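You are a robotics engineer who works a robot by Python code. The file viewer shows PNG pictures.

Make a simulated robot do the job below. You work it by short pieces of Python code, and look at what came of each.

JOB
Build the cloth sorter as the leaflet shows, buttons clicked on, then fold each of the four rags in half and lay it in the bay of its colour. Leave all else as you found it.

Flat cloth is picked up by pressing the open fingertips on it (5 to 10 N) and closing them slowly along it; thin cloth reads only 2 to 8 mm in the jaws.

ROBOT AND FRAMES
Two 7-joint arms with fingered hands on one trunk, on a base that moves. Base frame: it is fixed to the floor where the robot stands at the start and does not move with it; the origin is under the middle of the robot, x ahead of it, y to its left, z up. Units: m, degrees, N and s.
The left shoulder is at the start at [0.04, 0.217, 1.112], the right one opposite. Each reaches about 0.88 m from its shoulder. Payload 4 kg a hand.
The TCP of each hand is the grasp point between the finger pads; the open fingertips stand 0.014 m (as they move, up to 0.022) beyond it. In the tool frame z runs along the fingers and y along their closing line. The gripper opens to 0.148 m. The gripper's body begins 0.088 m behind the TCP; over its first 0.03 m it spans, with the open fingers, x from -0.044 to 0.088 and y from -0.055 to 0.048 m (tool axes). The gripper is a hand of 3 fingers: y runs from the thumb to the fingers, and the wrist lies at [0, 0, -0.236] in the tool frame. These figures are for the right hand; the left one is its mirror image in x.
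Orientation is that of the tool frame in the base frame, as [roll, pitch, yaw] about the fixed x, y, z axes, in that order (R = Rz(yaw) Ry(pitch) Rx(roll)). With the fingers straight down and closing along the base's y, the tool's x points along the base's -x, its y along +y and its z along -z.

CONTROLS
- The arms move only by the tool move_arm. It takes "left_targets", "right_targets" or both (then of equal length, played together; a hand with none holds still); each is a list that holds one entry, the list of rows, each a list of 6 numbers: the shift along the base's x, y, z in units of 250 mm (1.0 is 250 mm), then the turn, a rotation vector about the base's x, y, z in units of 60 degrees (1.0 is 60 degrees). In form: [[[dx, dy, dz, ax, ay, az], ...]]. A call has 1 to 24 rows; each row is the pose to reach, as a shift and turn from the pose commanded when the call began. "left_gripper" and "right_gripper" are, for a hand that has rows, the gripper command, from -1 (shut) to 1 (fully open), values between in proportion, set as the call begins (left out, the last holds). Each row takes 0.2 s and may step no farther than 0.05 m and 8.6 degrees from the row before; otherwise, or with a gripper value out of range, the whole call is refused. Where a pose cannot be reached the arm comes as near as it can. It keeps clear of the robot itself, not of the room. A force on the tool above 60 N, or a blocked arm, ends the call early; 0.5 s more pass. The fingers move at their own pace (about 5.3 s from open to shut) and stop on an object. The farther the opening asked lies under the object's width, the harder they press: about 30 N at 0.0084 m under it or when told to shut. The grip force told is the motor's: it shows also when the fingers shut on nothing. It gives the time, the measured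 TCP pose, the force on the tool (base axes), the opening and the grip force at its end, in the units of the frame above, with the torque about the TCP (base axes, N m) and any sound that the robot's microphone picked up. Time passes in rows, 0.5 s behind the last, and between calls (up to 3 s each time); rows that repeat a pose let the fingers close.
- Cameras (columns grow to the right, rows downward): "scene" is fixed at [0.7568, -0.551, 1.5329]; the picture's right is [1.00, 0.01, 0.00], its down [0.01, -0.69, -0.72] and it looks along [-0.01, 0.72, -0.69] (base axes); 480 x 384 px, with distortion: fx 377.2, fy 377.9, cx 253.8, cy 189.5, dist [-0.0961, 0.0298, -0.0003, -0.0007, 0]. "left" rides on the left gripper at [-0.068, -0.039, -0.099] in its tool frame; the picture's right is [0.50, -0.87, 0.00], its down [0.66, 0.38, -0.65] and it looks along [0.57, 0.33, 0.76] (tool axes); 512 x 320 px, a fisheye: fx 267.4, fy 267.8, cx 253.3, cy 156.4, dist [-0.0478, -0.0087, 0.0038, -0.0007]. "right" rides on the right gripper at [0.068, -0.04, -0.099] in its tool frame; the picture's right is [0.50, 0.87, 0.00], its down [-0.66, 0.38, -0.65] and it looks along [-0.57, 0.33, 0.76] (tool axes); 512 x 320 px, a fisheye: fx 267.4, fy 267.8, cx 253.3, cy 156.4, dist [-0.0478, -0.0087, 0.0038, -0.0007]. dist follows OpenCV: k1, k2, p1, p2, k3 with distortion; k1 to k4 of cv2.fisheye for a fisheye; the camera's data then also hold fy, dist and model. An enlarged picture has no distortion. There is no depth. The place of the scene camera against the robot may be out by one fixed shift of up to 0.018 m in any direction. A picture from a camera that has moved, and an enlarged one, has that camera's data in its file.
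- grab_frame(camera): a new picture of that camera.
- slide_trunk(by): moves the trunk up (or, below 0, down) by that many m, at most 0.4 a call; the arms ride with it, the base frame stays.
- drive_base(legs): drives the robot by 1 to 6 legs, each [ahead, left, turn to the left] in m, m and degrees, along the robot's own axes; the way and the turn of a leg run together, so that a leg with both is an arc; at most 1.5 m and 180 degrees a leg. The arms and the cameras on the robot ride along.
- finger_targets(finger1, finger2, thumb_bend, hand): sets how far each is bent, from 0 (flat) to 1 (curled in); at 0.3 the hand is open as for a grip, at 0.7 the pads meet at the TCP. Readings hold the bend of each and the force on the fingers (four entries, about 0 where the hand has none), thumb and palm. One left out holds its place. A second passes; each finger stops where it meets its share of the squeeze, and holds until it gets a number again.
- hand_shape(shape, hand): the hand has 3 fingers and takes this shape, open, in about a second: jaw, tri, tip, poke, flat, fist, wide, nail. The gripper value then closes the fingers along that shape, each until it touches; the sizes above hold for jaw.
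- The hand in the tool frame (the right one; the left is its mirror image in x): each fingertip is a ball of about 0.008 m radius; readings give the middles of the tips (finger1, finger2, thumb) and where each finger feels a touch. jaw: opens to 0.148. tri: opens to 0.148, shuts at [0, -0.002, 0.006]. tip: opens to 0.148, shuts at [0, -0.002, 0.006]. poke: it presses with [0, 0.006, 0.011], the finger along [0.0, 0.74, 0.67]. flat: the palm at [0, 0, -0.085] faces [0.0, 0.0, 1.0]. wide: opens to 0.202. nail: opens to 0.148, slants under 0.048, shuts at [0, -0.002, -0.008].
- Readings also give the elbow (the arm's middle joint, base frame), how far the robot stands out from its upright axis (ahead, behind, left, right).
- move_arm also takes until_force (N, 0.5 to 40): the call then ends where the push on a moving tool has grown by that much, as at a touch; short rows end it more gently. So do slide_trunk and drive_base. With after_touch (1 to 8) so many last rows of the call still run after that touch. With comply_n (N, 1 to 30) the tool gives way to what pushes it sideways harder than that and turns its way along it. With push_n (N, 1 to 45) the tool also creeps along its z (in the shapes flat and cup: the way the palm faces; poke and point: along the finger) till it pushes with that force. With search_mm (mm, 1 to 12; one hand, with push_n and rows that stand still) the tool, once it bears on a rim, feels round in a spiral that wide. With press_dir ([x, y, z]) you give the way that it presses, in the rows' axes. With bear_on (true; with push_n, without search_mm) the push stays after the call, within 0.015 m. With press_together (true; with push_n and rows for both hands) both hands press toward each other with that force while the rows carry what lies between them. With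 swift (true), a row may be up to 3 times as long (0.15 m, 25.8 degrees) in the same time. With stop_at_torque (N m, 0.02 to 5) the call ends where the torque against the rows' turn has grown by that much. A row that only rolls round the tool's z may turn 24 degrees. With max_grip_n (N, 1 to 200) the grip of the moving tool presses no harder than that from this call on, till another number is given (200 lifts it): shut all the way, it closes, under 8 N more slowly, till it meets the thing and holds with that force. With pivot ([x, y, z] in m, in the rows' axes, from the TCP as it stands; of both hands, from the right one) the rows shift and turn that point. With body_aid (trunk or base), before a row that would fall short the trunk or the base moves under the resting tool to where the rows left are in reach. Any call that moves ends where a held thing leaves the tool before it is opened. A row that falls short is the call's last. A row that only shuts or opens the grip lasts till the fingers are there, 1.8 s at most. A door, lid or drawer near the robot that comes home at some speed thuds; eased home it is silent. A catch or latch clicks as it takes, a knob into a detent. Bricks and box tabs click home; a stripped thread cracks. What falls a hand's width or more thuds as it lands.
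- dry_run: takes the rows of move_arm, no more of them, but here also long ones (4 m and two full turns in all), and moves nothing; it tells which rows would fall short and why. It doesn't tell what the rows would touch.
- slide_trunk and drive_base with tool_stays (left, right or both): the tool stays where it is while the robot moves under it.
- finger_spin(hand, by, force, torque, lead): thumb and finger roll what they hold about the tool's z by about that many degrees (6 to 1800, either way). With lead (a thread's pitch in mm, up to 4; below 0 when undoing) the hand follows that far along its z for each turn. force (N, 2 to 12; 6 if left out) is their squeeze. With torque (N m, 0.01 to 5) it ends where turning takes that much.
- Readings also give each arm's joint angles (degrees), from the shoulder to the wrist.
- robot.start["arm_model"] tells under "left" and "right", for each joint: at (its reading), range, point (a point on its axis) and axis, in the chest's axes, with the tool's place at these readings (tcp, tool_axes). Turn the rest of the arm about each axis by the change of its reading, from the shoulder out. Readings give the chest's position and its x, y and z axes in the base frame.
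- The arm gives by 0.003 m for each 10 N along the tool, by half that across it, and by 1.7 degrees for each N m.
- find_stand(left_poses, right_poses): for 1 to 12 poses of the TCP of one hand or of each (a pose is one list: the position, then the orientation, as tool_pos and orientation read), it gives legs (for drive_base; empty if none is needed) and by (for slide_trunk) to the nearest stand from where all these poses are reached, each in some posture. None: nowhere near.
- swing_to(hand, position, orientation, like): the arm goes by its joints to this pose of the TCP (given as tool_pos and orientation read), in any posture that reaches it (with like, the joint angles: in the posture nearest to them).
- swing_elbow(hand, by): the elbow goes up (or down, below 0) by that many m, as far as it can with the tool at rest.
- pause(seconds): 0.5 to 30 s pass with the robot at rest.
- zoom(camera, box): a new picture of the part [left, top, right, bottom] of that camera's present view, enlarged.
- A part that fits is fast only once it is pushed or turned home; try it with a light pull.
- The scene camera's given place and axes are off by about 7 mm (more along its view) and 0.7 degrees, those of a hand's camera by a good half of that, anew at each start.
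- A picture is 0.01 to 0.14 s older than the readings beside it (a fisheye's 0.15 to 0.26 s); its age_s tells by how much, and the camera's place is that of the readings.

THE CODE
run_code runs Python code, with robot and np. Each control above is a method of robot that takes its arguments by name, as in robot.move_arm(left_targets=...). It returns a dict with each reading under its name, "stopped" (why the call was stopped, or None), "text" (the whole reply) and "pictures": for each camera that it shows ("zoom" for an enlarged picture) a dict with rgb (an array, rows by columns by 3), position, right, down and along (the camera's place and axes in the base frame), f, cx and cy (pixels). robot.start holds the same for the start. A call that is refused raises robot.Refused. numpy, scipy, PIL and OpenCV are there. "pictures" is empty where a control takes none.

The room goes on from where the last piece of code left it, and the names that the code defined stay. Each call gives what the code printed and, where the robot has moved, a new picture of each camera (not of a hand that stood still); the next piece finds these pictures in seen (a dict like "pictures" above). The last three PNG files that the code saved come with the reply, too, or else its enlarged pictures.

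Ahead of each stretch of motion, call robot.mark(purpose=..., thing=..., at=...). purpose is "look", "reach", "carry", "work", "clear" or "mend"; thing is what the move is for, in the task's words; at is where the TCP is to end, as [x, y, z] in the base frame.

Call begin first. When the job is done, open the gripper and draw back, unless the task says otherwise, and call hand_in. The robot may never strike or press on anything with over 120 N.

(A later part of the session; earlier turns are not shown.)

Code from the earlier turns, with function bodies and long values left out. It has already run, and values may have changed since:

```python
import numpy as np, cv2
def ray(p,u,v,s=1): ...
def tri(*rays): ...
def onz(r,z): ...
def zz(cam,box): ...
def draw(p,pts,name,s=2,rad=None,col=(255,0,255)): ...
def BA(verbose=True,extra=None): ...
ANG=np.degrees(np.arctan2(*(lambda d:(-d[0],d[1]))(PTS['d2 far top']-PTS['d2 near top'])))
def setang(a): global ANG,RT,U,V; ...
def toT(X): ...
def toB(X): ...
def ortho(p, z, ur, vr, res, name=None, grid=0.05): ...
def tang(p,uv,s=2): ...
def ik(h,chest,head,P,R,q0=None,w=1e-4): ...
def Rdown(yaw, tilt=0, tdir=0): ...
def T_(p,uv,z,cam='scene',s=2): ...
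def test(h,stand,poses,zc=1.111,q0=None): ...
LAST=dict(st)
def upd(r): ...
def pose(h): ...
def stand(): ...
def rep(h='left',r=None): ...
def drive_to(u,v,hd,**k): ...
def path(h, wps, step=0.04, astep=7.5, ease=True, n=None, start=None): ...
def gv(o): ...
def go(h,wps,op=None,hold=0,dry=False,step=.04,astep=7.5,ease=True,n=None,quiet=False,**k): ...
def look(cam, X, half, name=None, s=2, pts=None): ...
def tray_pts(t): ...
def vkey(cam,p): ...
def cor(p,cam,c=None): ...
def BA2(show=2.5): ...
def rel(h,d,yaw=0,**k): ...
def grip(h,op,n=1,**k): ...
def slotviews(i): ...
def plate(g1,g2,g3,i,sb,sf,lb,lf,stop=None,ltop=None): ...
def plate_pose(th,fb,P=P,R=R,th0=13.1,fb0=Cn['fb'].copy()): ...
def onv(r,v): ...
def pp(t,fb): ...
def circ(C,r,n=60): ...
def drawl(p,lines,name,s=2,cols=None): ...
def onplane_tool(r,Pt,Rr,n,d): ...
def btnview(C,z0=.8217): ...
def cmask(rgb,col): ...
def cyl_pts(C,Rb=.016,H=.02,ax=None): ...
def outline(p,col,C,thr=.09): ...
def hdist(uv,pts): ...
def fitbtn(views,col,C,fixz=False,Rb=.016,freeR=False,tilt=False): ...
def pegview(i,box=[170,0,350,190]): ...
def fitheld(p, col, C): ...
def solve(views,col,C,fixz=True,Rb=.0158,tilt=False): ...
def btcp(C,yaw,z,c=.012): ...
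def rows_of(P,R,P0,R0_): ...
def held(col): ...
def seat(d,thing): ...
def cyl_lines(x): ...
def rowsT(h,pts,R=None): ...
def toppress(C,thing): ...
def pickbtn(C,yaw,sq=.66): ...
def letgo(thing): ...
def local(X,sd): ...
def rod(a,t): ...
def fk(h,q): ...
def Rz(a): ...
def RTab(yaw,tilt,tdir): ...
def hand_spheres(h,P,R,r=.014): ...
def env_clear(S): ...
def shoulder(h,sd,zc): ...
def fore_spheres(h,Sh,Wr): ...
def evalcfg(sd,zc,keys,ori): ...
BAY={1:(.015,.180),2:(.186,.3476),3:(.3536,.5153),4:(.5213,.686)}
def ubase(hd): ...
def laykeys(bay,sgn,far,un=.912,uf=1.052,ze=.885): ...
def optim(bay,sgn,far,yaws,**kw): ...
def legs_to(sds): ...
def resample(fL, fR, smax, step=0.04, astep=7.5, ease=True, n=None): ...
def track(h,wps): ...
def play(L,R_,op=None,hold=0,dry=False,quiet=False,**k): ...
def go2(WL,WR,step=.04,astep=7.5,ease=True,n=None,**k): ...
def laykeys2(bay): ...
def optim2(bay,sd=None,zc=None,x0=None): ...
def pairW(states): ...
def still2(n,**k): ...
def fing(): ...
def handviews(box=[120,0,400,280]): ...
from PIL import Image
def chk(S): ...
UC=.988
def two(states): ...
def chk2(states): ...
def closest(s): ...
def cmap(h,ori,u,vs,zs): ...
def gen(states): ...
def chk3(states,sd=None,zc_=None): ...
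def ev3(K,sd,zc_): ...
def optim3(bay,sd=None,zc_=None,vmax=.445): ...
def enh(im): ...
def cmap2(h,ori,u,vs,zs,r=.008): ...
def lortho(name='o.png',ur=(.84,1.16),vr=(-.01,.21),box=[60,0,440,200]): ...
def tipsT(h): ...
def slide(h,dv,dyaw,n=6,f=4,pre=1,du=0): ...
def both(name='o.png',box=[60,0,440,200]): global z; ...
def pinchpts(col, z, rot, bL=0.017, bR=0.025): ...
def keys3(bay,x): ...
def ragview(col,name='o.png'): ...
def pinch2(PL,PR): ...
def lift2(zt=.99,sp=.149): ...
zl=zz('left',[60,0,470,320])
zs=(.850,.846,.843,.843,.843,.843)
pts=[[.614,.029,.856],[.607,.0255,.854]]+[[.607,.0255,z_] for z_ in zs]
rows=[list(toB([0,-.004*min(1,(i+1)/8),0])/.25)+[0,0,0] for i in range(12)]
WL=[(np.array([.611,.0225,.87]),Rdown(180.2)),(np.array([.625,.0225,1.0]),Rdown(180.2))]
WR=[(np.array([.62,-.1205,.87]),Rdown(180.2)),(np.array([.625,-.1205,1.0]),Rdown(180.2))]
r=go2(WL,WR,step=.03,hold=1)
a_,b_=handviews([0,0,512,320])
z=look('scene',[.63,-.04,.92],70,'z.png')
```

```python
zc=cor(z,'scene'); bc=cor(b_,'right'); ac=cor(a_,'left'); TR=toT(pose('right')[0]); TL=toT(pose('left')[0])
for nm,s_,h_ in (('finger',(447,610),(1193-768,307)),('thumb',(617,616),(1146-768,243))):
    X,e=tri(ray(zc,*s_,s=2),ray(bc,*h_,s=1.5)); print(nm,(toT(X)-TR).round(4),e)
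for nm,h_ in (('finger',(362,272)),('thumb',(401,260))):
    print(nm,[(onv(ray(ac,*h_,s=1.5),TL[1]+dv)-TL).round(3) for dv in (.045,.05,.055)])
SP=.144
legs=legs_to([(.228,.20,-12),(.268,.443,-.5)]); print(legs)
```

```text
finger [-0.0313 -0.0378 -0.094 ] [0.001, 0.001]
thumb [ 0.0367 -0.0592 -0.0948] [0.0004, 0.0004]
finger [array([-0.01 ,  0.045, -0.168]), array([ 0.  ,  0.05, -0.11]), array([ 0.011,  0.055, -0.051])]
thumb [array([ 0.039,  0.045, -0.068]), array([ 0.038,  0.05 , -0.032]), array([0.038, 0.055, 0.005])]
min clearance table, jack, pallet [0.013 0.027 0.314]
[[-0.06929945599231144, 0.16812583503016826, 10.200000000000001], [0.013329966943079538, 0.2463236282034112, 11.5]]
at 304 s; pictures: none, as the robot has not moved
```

```python
robot.mark(purpose='carry',thing='red rag',at=[float(x) for x in toB([UC-.072,.60,.885])])
r=upd(robot.drive_base(legs=legs)); print(r['stopped'],stand(),LAST['chest position']); rep('left'); rep('right')
def keys4(bay,x):
    a,b=BAY[bay]; top=.89 if bay==4 else .913
    oL0=(90+x[0],x[1],x[2]); oR0=(90+x[3],x[4],x[5]); oL1=(90+x[6],x[7],x[8]); oR1=(90+x[9],x[10],x[11])
    mix=lambda p,q,t:tuple(np.array(p)*(1-t)+np.array(q)*t)
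    K=[]
    for v,zL,zR,t in ((b-.075,1.05,1.05,.7),(b-.05,.978,.978,.5),(b+.014,.968,.968,0),(b+.016,.925,.92,0),(b-.03,.912,.905,.45),(b-.085,.878,.882,1)):
        K.append((v,zL,mix(oL0,oL1,t),v,zR,mix(oR0,oR1,t),UC))
    return K
_k3=keys3; keys3=keys4; O4=optim3(4,stand(),LAST['chest position'][2]); keys3=_k3
```

```text
None [ 0.2701  0.4477 -0.2   ] [0.1343, 0.5091, 1.111]
t 307.0 stop None | left T [0.6212 0.5908 0.9976] yaw -158.00 z [-0.0052 -0.0059 -1.    ] F [ 0.4 -0.4 -0.4] M [0.04 0.03 0.02] open 0.011 grip 14.8 q [  97.   37.  -71.  129. -118.  130.   71.]
t 307.0 stop None | right T [0.6742 0.458  0.9983] yaw -158.20 z [-0.001  -0.0023 -1.    ] F [-0.4  0.7 -0.1] M [-0.06 -0.06 -0.01] open 0.0158 grip 24.7 q [ 112.   13.  -94.  105. -101.  104.   37.]
bay 4 cost 5.4 stand [ 0.27   0.448 -0.2  ] zc 1.111 [ 12.  35. -19.   4.  44.  35.   1.  40. -29. -14.  32.  27.]
[[0.628 0.595 0.022 0.145 0.137]
 [0.62  0.588 0.021 0.077 0.08 ]
 [0.628 0.605 0.024 0.057 0.06 ]
 [0.626 0.606 0.025 0.016 0.012]
 [0.62  0.596 0.023 0.011 0.012]
 [0.618 0.588 0.022 0.037 0.012]]
at 307 s; pictures: scene, right, left
```

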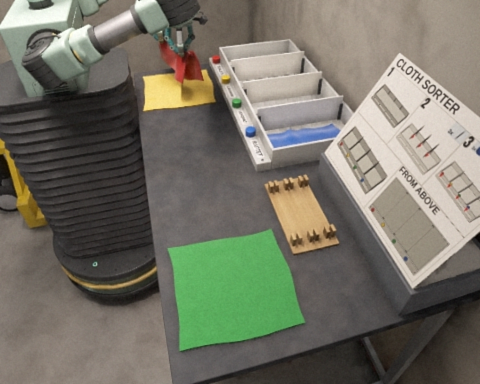

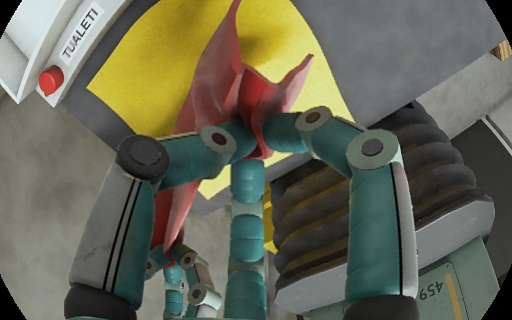

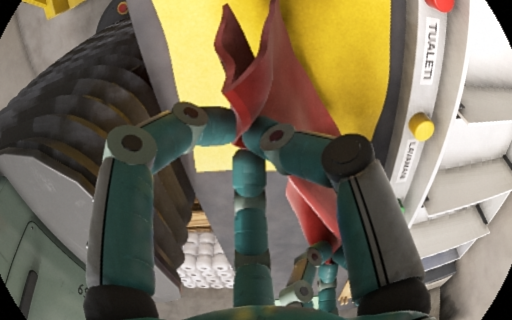

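```python
SP=.142
K=keys4(4,O4[2]); ORI={'left':K[0][2],'right':K[0][5]}
S=[([.68,.545,1.04],85,.15),([.76,.575,1.06],52,.4),([.87,.60,1.065],20,.75)]
CL,CR=pairW(S); GL,GR=gen(K[:2]); CL+=GL; CR+=GR
def chkW(WL,WR,nsub=3):
    sd=stand(); zc_=LAST['chest position'][2]; Tm=Rz(-ANG)[:3,:3]; out=[]
    for (PL_,RL_),(PR_,RR_) in zip(WL,WR):
        SS={}; ds=[]
        for h,P,R in (('left',PL_,RL_),('right',PR_,RR_)):
            s=hand_spheres(h,np.array(P),Tm@R); f,d=fore_spheres(h,shoulder(h,sd,zc_),s[-1,:3]); SS[h]=np.r_[s,f]; ds.append(d)
        m=(np.linalg.norm(SS['left'][:,None,:3]-SS['right'][None,:,:3],axis=2)-SS['left'][:,None,3]-SS['right'][None,:,3]).min()
        out.append(ds+[m,env_clear(SS['left']),env_clear(SS['right'])])
    print(np.round(out,3))
chkW(CL,CR); r=go2(CL,CR,dry=True)
if 'every row is in reach' in r['text']:
    r=go2(CL,CR,hold=1)
    a_,b_=handviews([0,0,512,320]); z=look('scene',[UC,.62,.92],45,'z.png')
```

```text
[[0.393 0.452 0.035 0.184 0.19 ]
 [0.466 0.479 0.037 0.159 0.178]
 [0.54  0.525 0.028 0.165 0.147]
 [0.628 0.596 0.02  0.145 0.137]
 [0.619 0.589 0.02  0.077 0.08 ]]
21 rows: ['every row is in reach']
t 313.4 stop None | left T [1.0601 0.6346 0.9779] yaw 91.17 z [ 0.5597 -0.2478 -0.7908] F [-3.4 -0.2  0.7] M [ 0.07 -0.03  0.08] open 0.0097 grip 15.0 q [  93.   23.  -84.   47. -113.   70.  -78.]
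t 313.4 stop None | right T [0.9183 0.6345 0.9777] yaw 90.94 z [ 0.5224  0.3129 -0.7932] F [ 2.5 -0.4 -0.2] M [0.   0.07 0.03] open 0.0148 grip 25.3 q [  95.   -8.  -86.   61. -135.   78.  147.]
at 314 s; pictures: scene, right, left, hv.png, z.png
```

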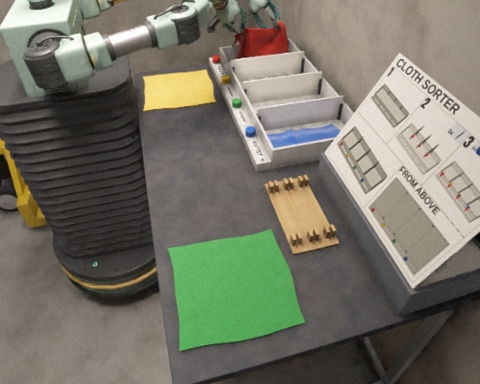

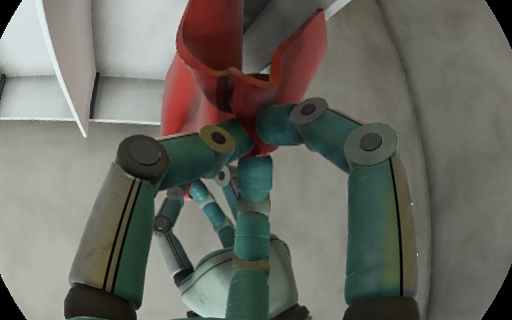

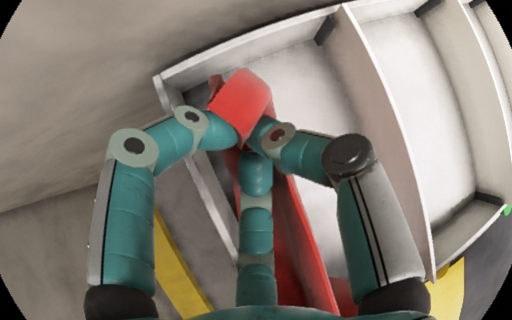

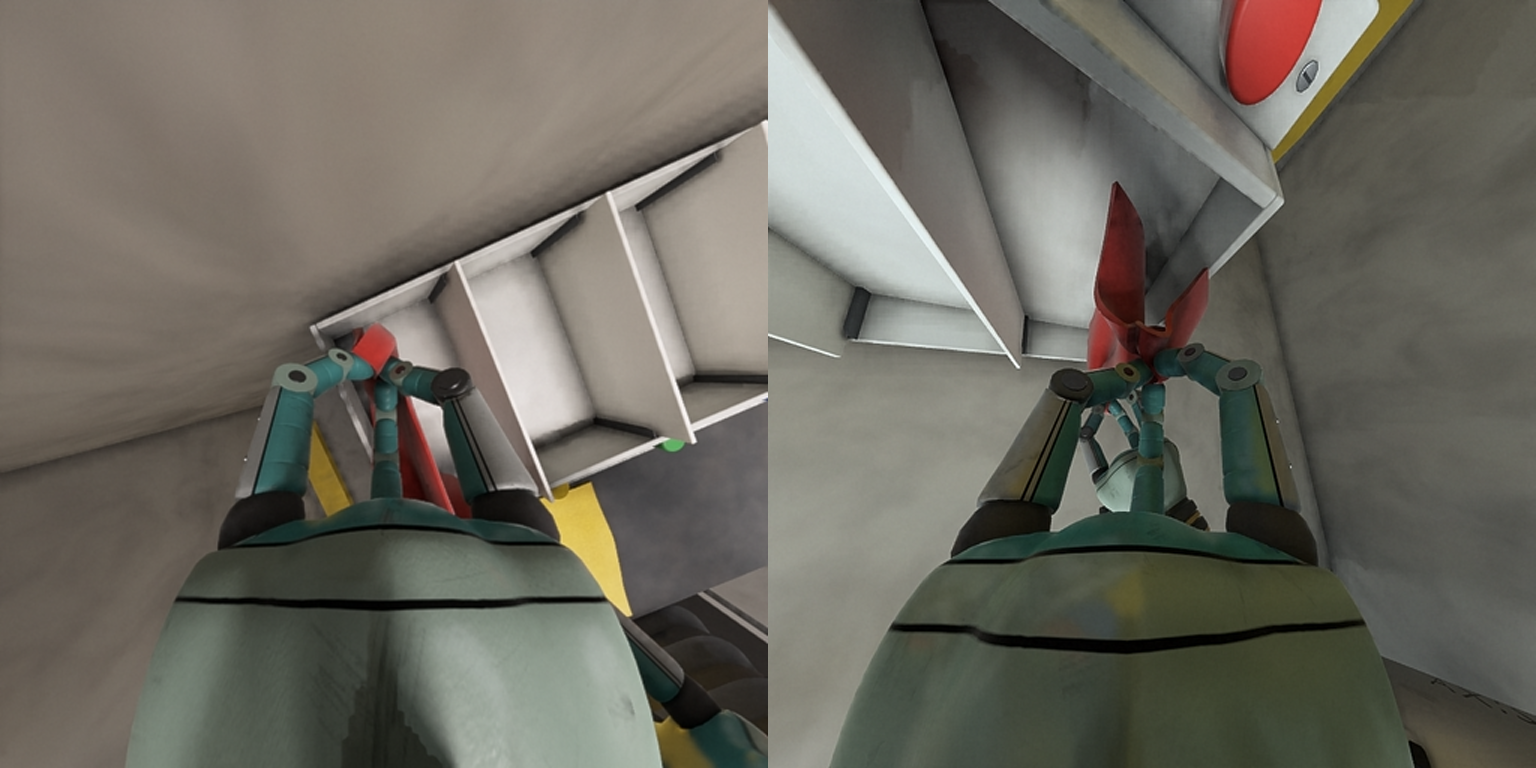

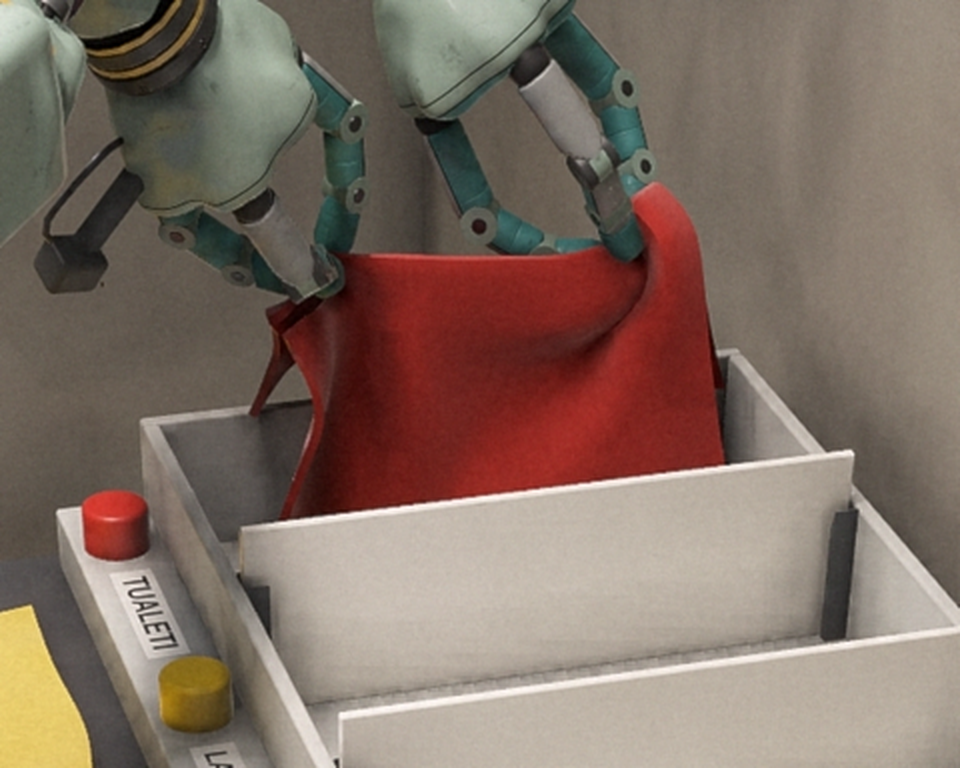

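```python
zc=cor(z,'scene'); bc=cor(b_,'right'); ac=cor(a_,'left'); TR=toT(pose('right')[0]); TL=toT(pose('left')[0])
X,e=tri(ray(zc,253,413,s=2),ray(bc,1208-768,268,s=1.5)); print('near finger',toT(X).round(3),(toT(X)-TR).round(3),e)
for zz_ in (.85,.86,.87,.88): print('near thumb',toT(onz(ray(bc,1116-768,182,s=1.5),zz_)).round(3))
zl=zz('left',[170,40,290,160]); draw(cor(zl,'left'),[],'a.png',s=2)
for v in (.64,.66,.68): print('far finger',onv(ray(zc,721,388,s=2),v).round(3))
```

```text
near finger [0.894 0.683 0.891] [-0.024  0.048 -0.087] [0.0002, 0.0002]
near thumb [0.895 0.609 0.85 ]
near thumb [0.89  0.607 0.86 ]
near thumb [0.885 0.605 0.87 ]
near thumb [0.879 0.604 0.88 ]
far finger [1.117 0.64  0.895]
far finger [1.125 0.66  0.886]
far finger [1.133 0.68  0.877]
at 314 s; pictures: a.png
```

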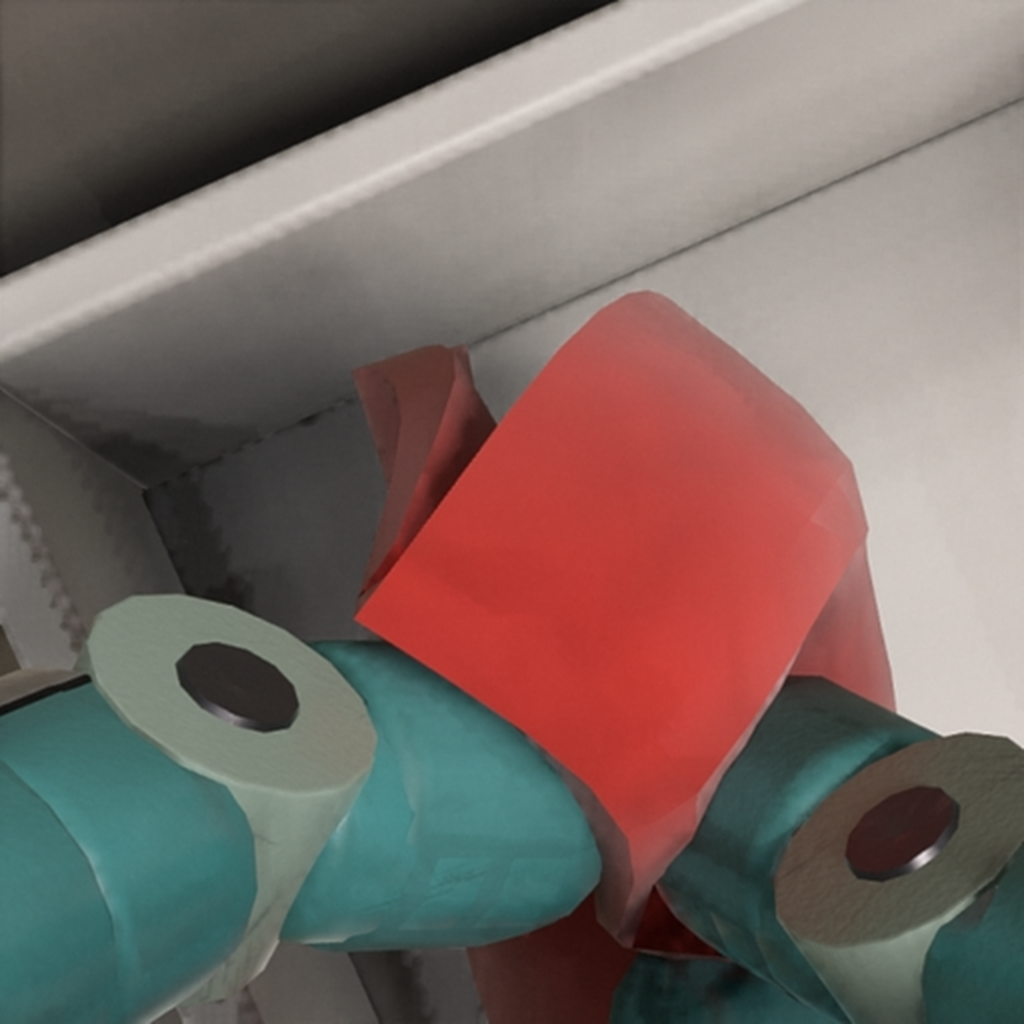

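```python
SP=.1395
o0L,o0R=K[2][2],K[2][5]; o1L,o1R=K[5][2],K[5][5]; mix=lambda p,q,t:tuple(np.array(p)*(1-t)+np.array(q)*t)
S=[(.645,.968,mix(o0L,o1L,.4),.65,.968,mix(o0R,o1R,.4),UC),(.675,.965,mix(o0L,o1L,.1),.70,.965,o0R,UC),(.674,.926,mix(o0L,o1L,.1),.701,.922,o0R,UC),
   (.652,.91,mix(o0L,o1L,.45),.66,.906,mix(o0R,o1R,.45),UC),(.612,.878,o1L,.602,.883,o1R,UC)]
WL,WR=gen(S); chkW(WL,WR); r=go2(WL,WR,dry=True)
robot.mark(purpose='work',thing='red rag: lay it folded in its bay',at=[float(x) for x in toB(WR[-1][0])])
r=go2(WL[:3],WR[:3],step=.018,hold=1)
a_,b_=handviews([0,0,512,320]); z=look('scene',[UC,.64,.90],45,'z.png')
```

```text
[[0.618 0.593 0.015 0.064 0.065]
 [0.621 0.608 0.012 0.054 0.057]
 [0.619 0.608 0.012 0.016 0.014]
 [0.617 0.6   0.014 0.012 0.008]
 [0.616 0.591 0.025 0.026 0.013]]
8 rows: ['every row is in reach']
t 316.3 stop None | left T [1.0559 0.6737 0.9265] yaw 96.64 z [ 0.5452 -0.1987 -0.8144] F [-3.4  0.6  1.5] M [ 0.05 -0.02  0.04] open 0.0097 grip 15.1 q [  89.   26.  -85.   48. -114.   67.  -75.]
t 316.3 stop None | right T [0.9199 0.7011 0.9226] yaw 101.14 z [ 0.5648  0.3995 -0.7221] F [ 2.7 -1.2  0.6] M [0.01 0.08 0.05] open 0.0139 grip 24.6 q [  87.  -16.  -87.   53. -140.   65.  146.]
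at 316 s; pictures: scene, right, left, hv.png, z.png
```

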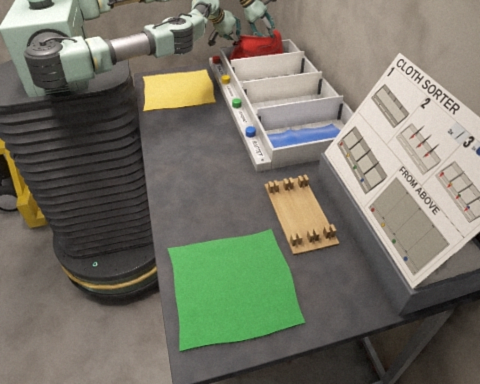

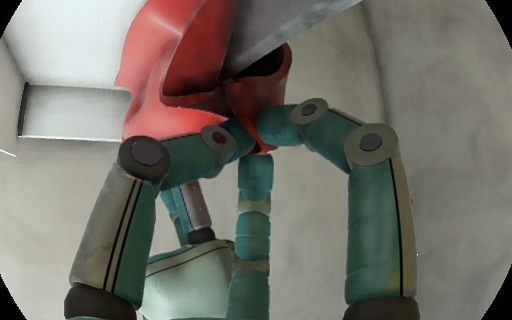

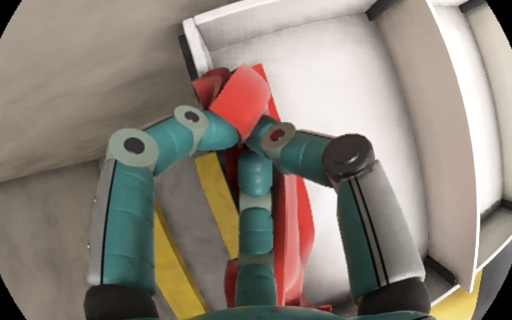

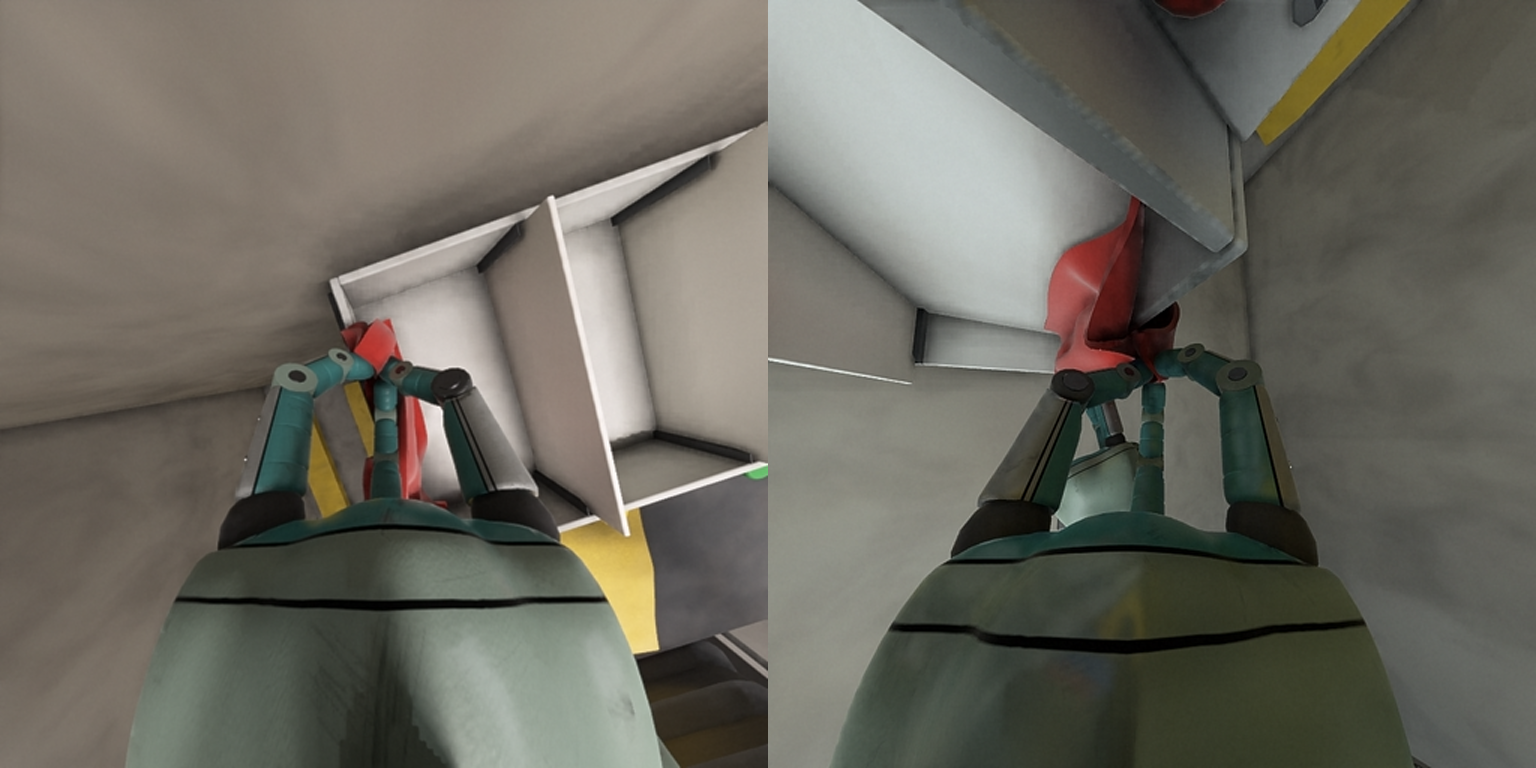

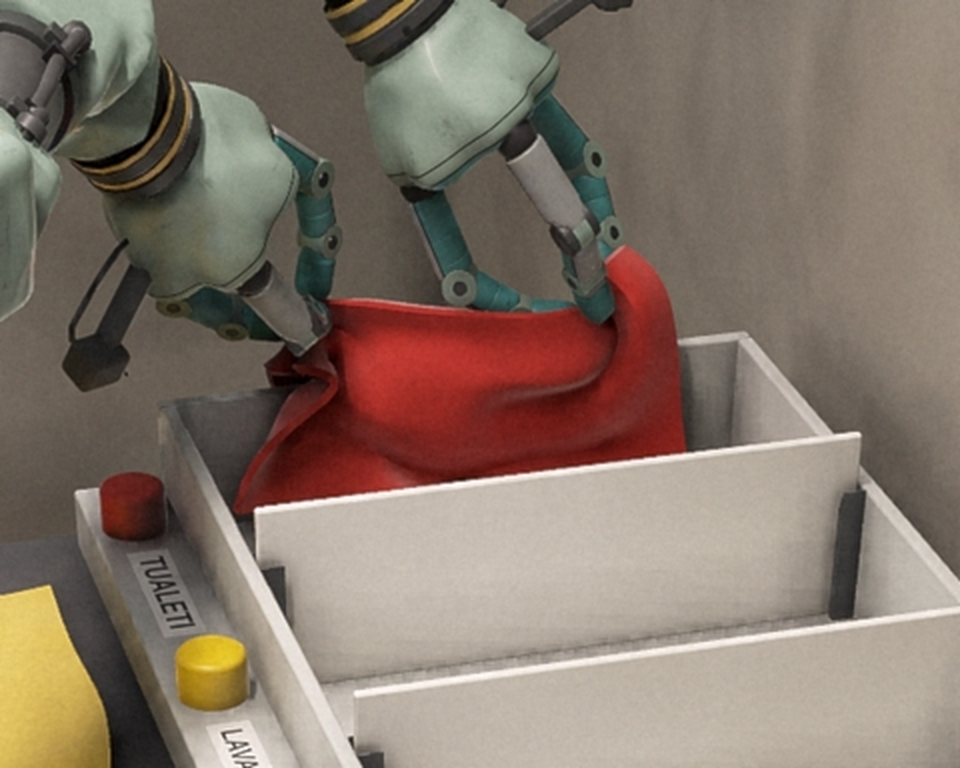

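```python
zl=zz('left',[130,0,400,320]); zr=zz('right',[40,0,340,160])
o1=ortho(cor(zl,'left'),.828,(.84,1.16),(.50,.72),.0004); o2=ortho(cor(zr,'right'),.828,(.84,1.16),(.50,.72),.0004)
Image.fromarray(np.hstack([o1,o2])).save('o.png'); draw(cor(zr,'right'),[],'b.png',s=2); draw(cor(zl,'left'),[],'a.png',s=2)
```

```text
at 316 s; pictures: o.png, b.png, a.png
```

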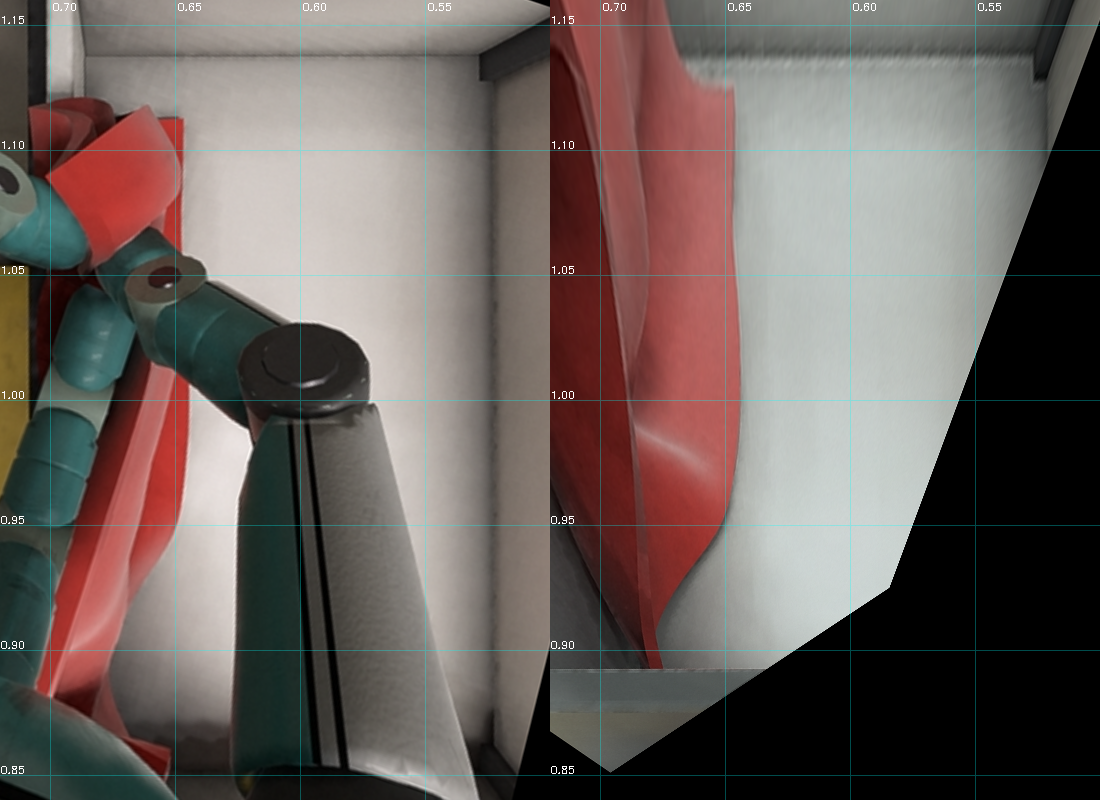

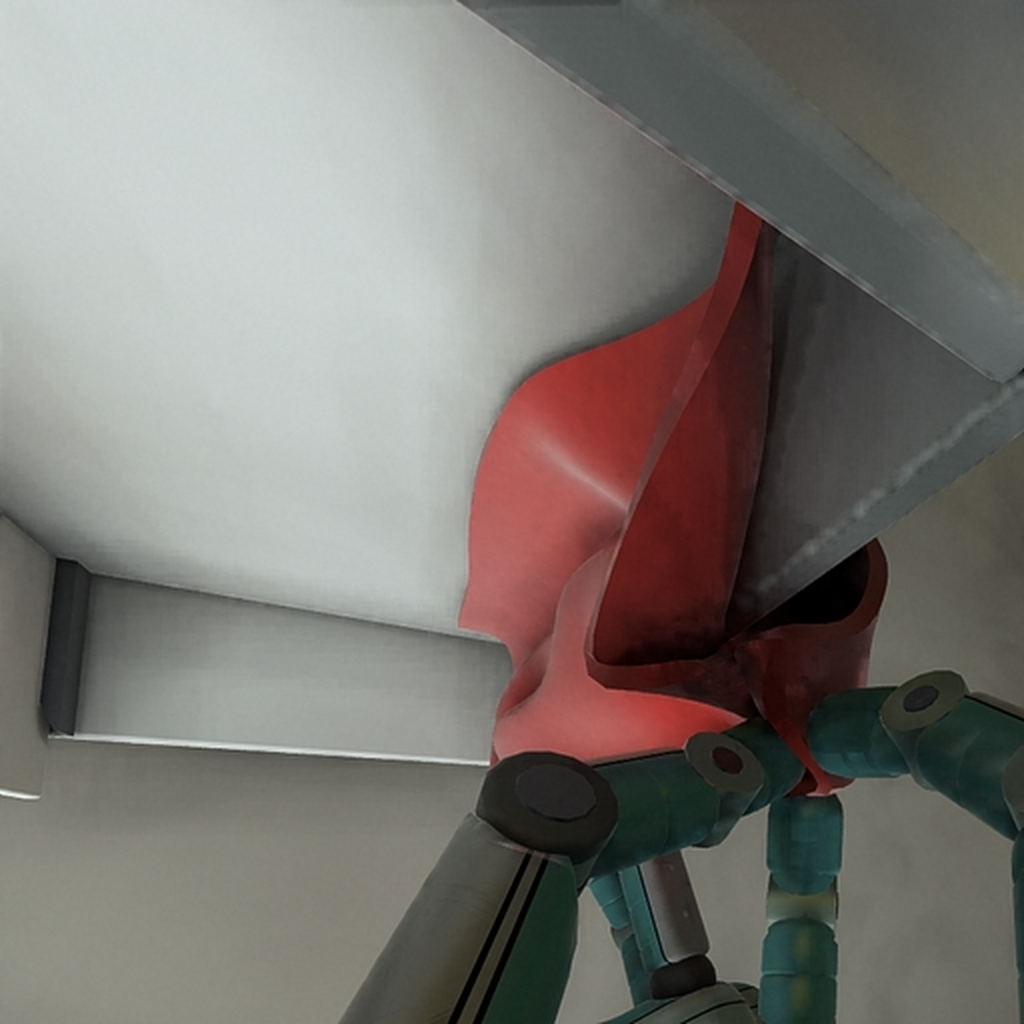

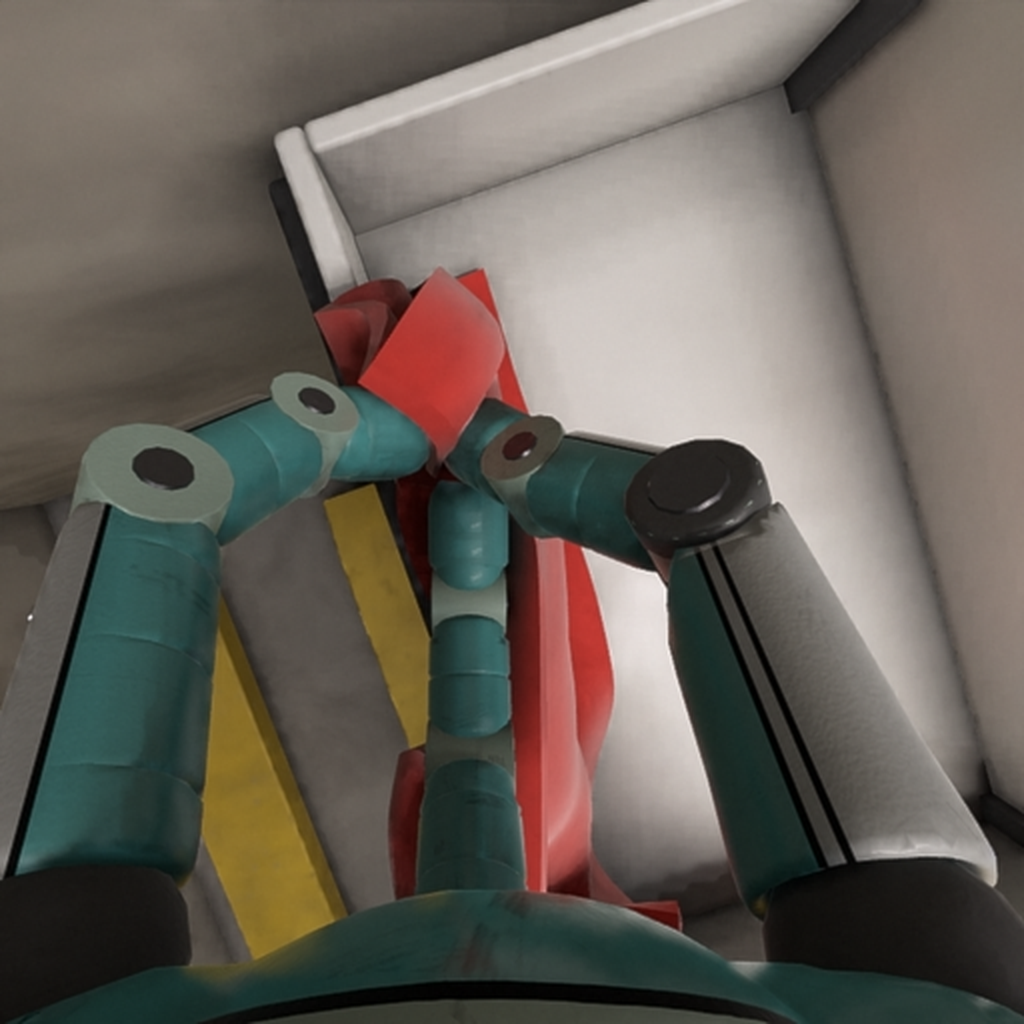

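```python
SP=.138
oa=mix(o0L,o1L,.1)
S=[(.678,.96,oa,.703,.96,o0R,UC),(.692,.984,oa,.714,.984,o0R,UC)]
WL,WR=gen(S); chkW(WL,WR)
robot.mark(purpose='mend',thing='red rag: free its lower edge',at=[float(x) for x in toB(WR[-1][0])])
r=go2(WL,WR,step=.02,hold=1)
zr=zz('right',[40,0,340,160]); draw(cor(zr,'right'),[],'b0.png',s=2)
S=[(.688,.972,oa,.711,.972,o0R,UC),(.677,.957,oa,.699,.957,mix(o0R,o1R,.05),UC),(.668,.935,mix(o0L,o1L,.2),.69,.932,mix(o0R,o1R,.15),UC)]
WL,WR=gen(S); chkW(WL,WR)
robot.mark(purpose='work',thing='red rag: lay it folded in its bay',at=[float(x) for x in toB([UC-.07,.602,.883])])
r=go2(WL,WR,step=.012,hold=0)
zl=zz('left',[130,0,400,320]); zr=zz('right',[40,0,340,160]); draw(cor(zr,'right'),[],'b.png',s=2); draw(cor(zl,'left'),[],'a.png',s=2)
```

```text
[[0.62  0.61  0.01  0.048 0.052]
 [0.624 0.618 0.011 0.072 0.076]]
t 318.2 stop None | left T [1.0565 0.6926 0.9832] yaw 96.58 z [ 0.5446 -0.1929 -0.8162] F [-2.9 -0.4 -0.1] M [ 0.12 -0.14  0.11] open 0.0097 grip 15.2 q [  95.   26.  -85.   44. -112.   73.  -80.]
t 318.2 stop None | right T [0.9194 0.7143 0.9827] yaw 101.21 z [ 0.5668  0.3965 -0.7222] F [ 1.6 -0.7 -0.6] M [ 0.   -0.02  0.  ] open 0.0137 grip 25.0 q [  93.  -19.  -84.   48. -136.   69.  140.]
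[[0.622 0.615 0.011 0.06  0.064]
 [0.62  0.609 0.01  0.045 0.049]
 [0.618 0.607 0.009 0.026 0.024]]
t 321.0 stop None | left T [1.0546 0.6676 0.9354] yaw 95.12 z [ 0.552  -0.2035 -0.8086] F [-2.2  0.1  0.5] M [ 0.07 -0.05  0.07] open 0.0097 grip 15.2 q [  90.   26.  -85.   50. -114.   67.  -74.]
t 321.0 stop None | right T [0.9182 0.6895 0.9334] yaw 98.29 z [ 0.5501  0.3727 -0.7473] F [ 1.1 -0.6 -0.2] M [ 0.02 -0.01  0.01] open 0.0137 grip 25.0 q [  88.  -15.  -86.   54. -139.   69.  146.]
at 321 s; pictures: scene, right, left, b0.png, b.png, a.png
```

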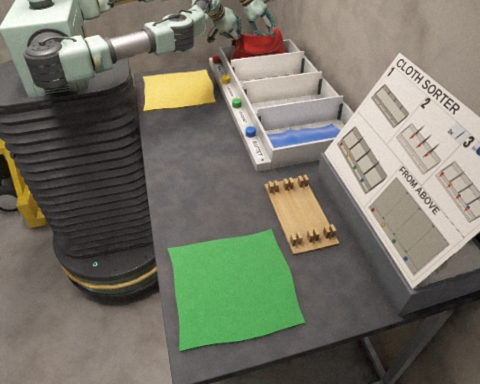

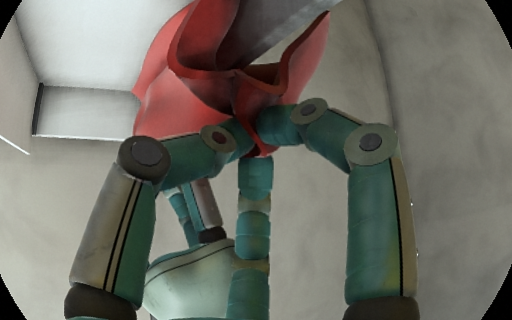

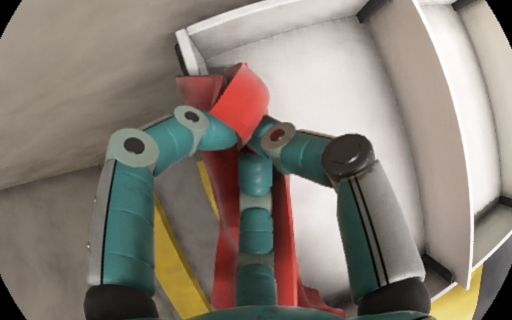

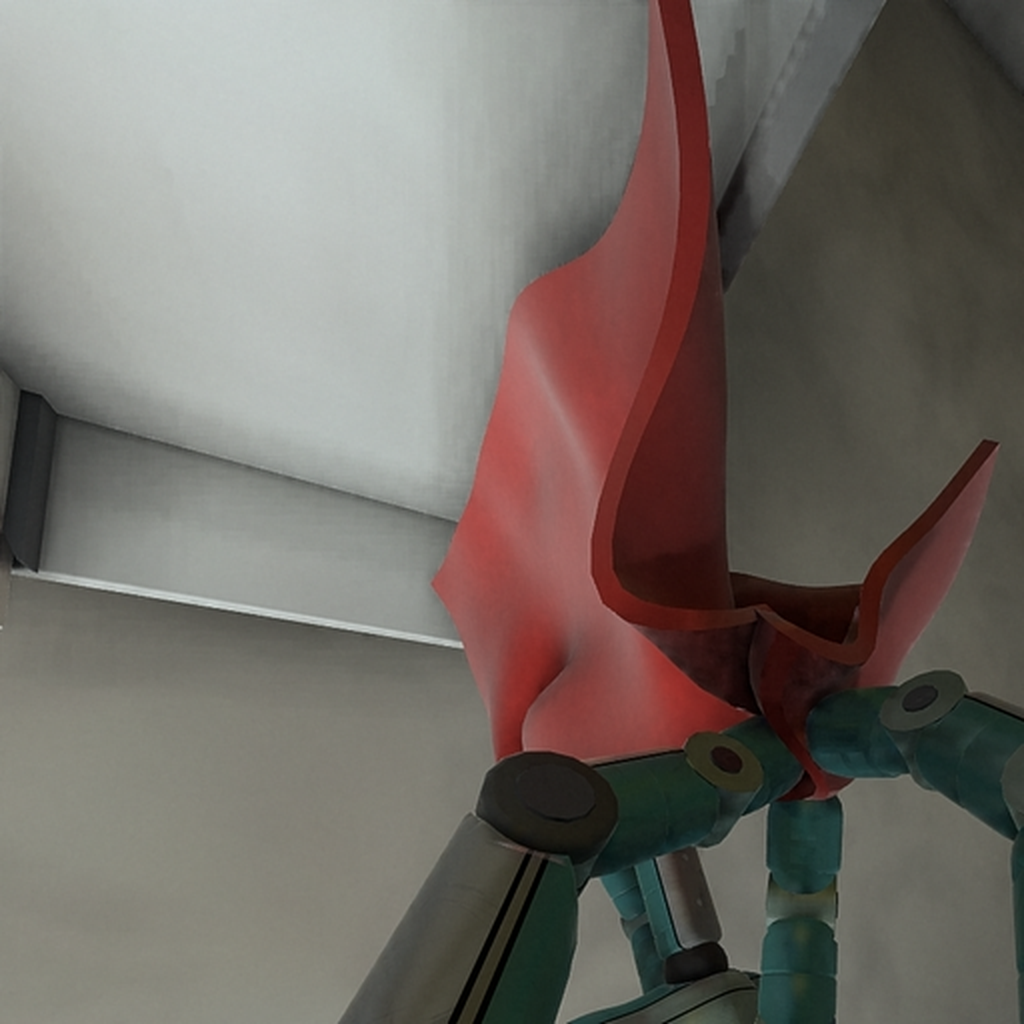

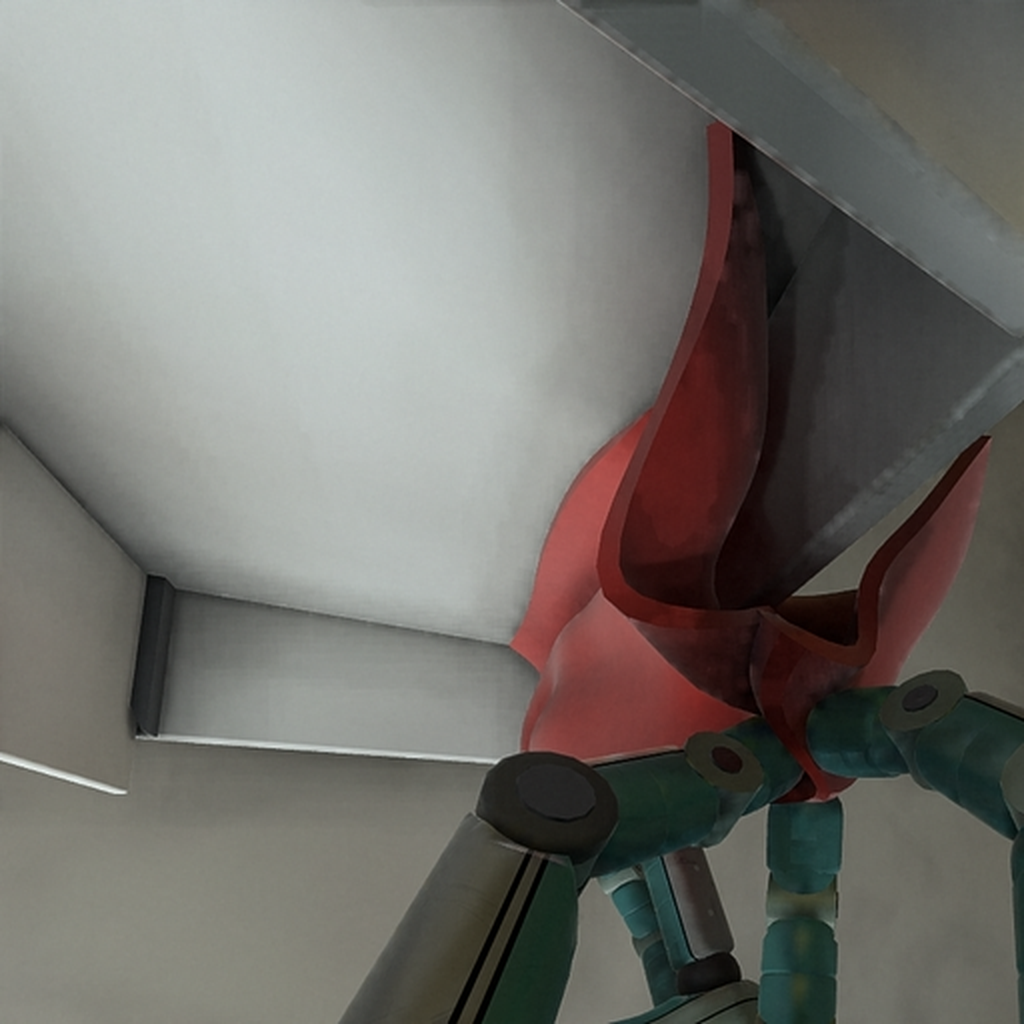

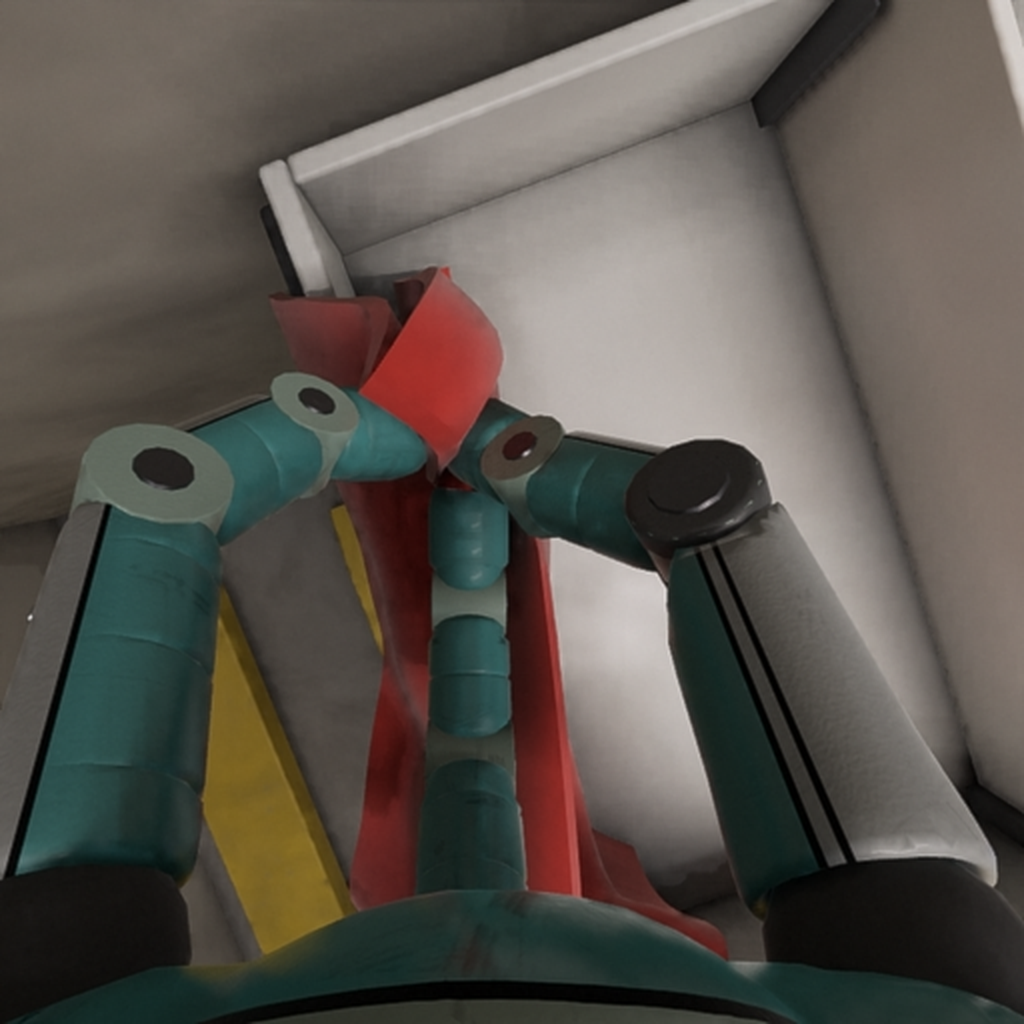

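```python
SP=.138
oLa=(92,39,-18); oRa=(92,46,32); oLb=(86,39,-29); oRb=(92,26,15)
S=[(.68,.99,mix(o0L,oLa,.5),.693,.99,o0R,UC),(.70,1.045,oLa,.70,1.045,oRa,UC),(.731,1.04,oLa,.731,1.04,oRa,UC),(.729,.99,oLa,.729,.99,oRa,UC),
   (.697,.95,mix(oLa,oLb,.15),.697,.95,mix(oRa,oRb,.15),UC),(.65,.922,mix(oLa,oLb,.45),.65,.92,mix(oRa,oRb,.45),UC),(.618,.90,mix(oLa,oLb,.8),.618,.904,mix(oRa,oRb,.8),UC),(.592,.886,oLb,.592,.895,oRb,UC)]
WL,WR=gen(S); chkW(WL,WR); r=go2(WL,WR,dry=True)
```

```text
[[0.618 0.605 0.012 0.078 0.082]
 [0.622 0.609 0.02  0.133 0.137]
 [0.625 0.628 0.02  0.134 0.134]
 [0.618 0.621 0.02  0.087 0.085]
 [0.612 0.609 0.019 0.038 0.042]
 [0.611 0.601 0.017 0.019 0.025]
 [0.615 0.609 0.013 0.024 0.023]
 [0.618 0.61  0.01  0.03  0.011]]
11 rows: ['every row is in reach']
at 321 s; pictures: scene
```

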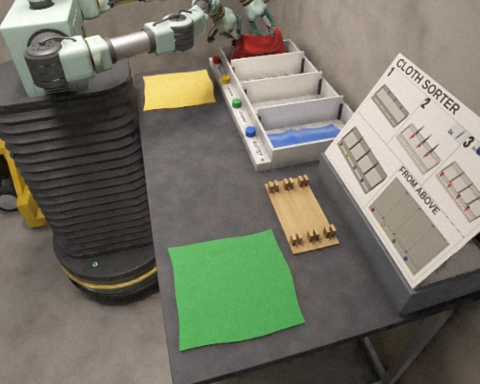

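```python
robot.mark(purpose='mend',thing='red rag: sweep both layers over the wall',at=[float(x) for x in toB(WR[3][0])])
r=go2(WL[:4],WR[:4],step=.03,quiet=True); print(r['stopped'])
zr=zz('right',[0,0,512,320]); draw(cor(zr,'right'),[],'b0.png',s=2)
if not r['stopped']:
    robot.mark(purpose='work',thing='red rag: lay it folded in its bay',at=[float(x) for x in toB(WR[-1][0])])
    r=go2(WL[4:],WR[4:],step=.018,hold=1)
a_,b_=handviews([0,0,512,320])
zl=zz('left',[90,10,330,250]); draw(cor(zl,'left'),[],'a.png',s=2)
```

```text
None
t 326.7 stop None | left T [1.057  0.5919 0.8856] yaw 80.84 z [ 0.5474 -0.3076 -0.7783] F [-1.7  0.3  0. ] M [-0.02 -0.06  0.03] open 0.0097 grip 15.1 q [  83.   21.  -81.   48. -114.   60.  -84.]
t 326.7 stop None | right T [0.9188 0.5913 0.8951] yaw 93.21 z [ 0.419   0.1151 -0.9007] F [1.2 0.5 0.2] M [-0.09  0.09 -0.04] open 0.0133 grip 24.9 q [  94.  -12. -100.   52. -123.   80.  133.]
at 327 s; pictures: scene, right, left, b0.png, hv.png, a.png
```

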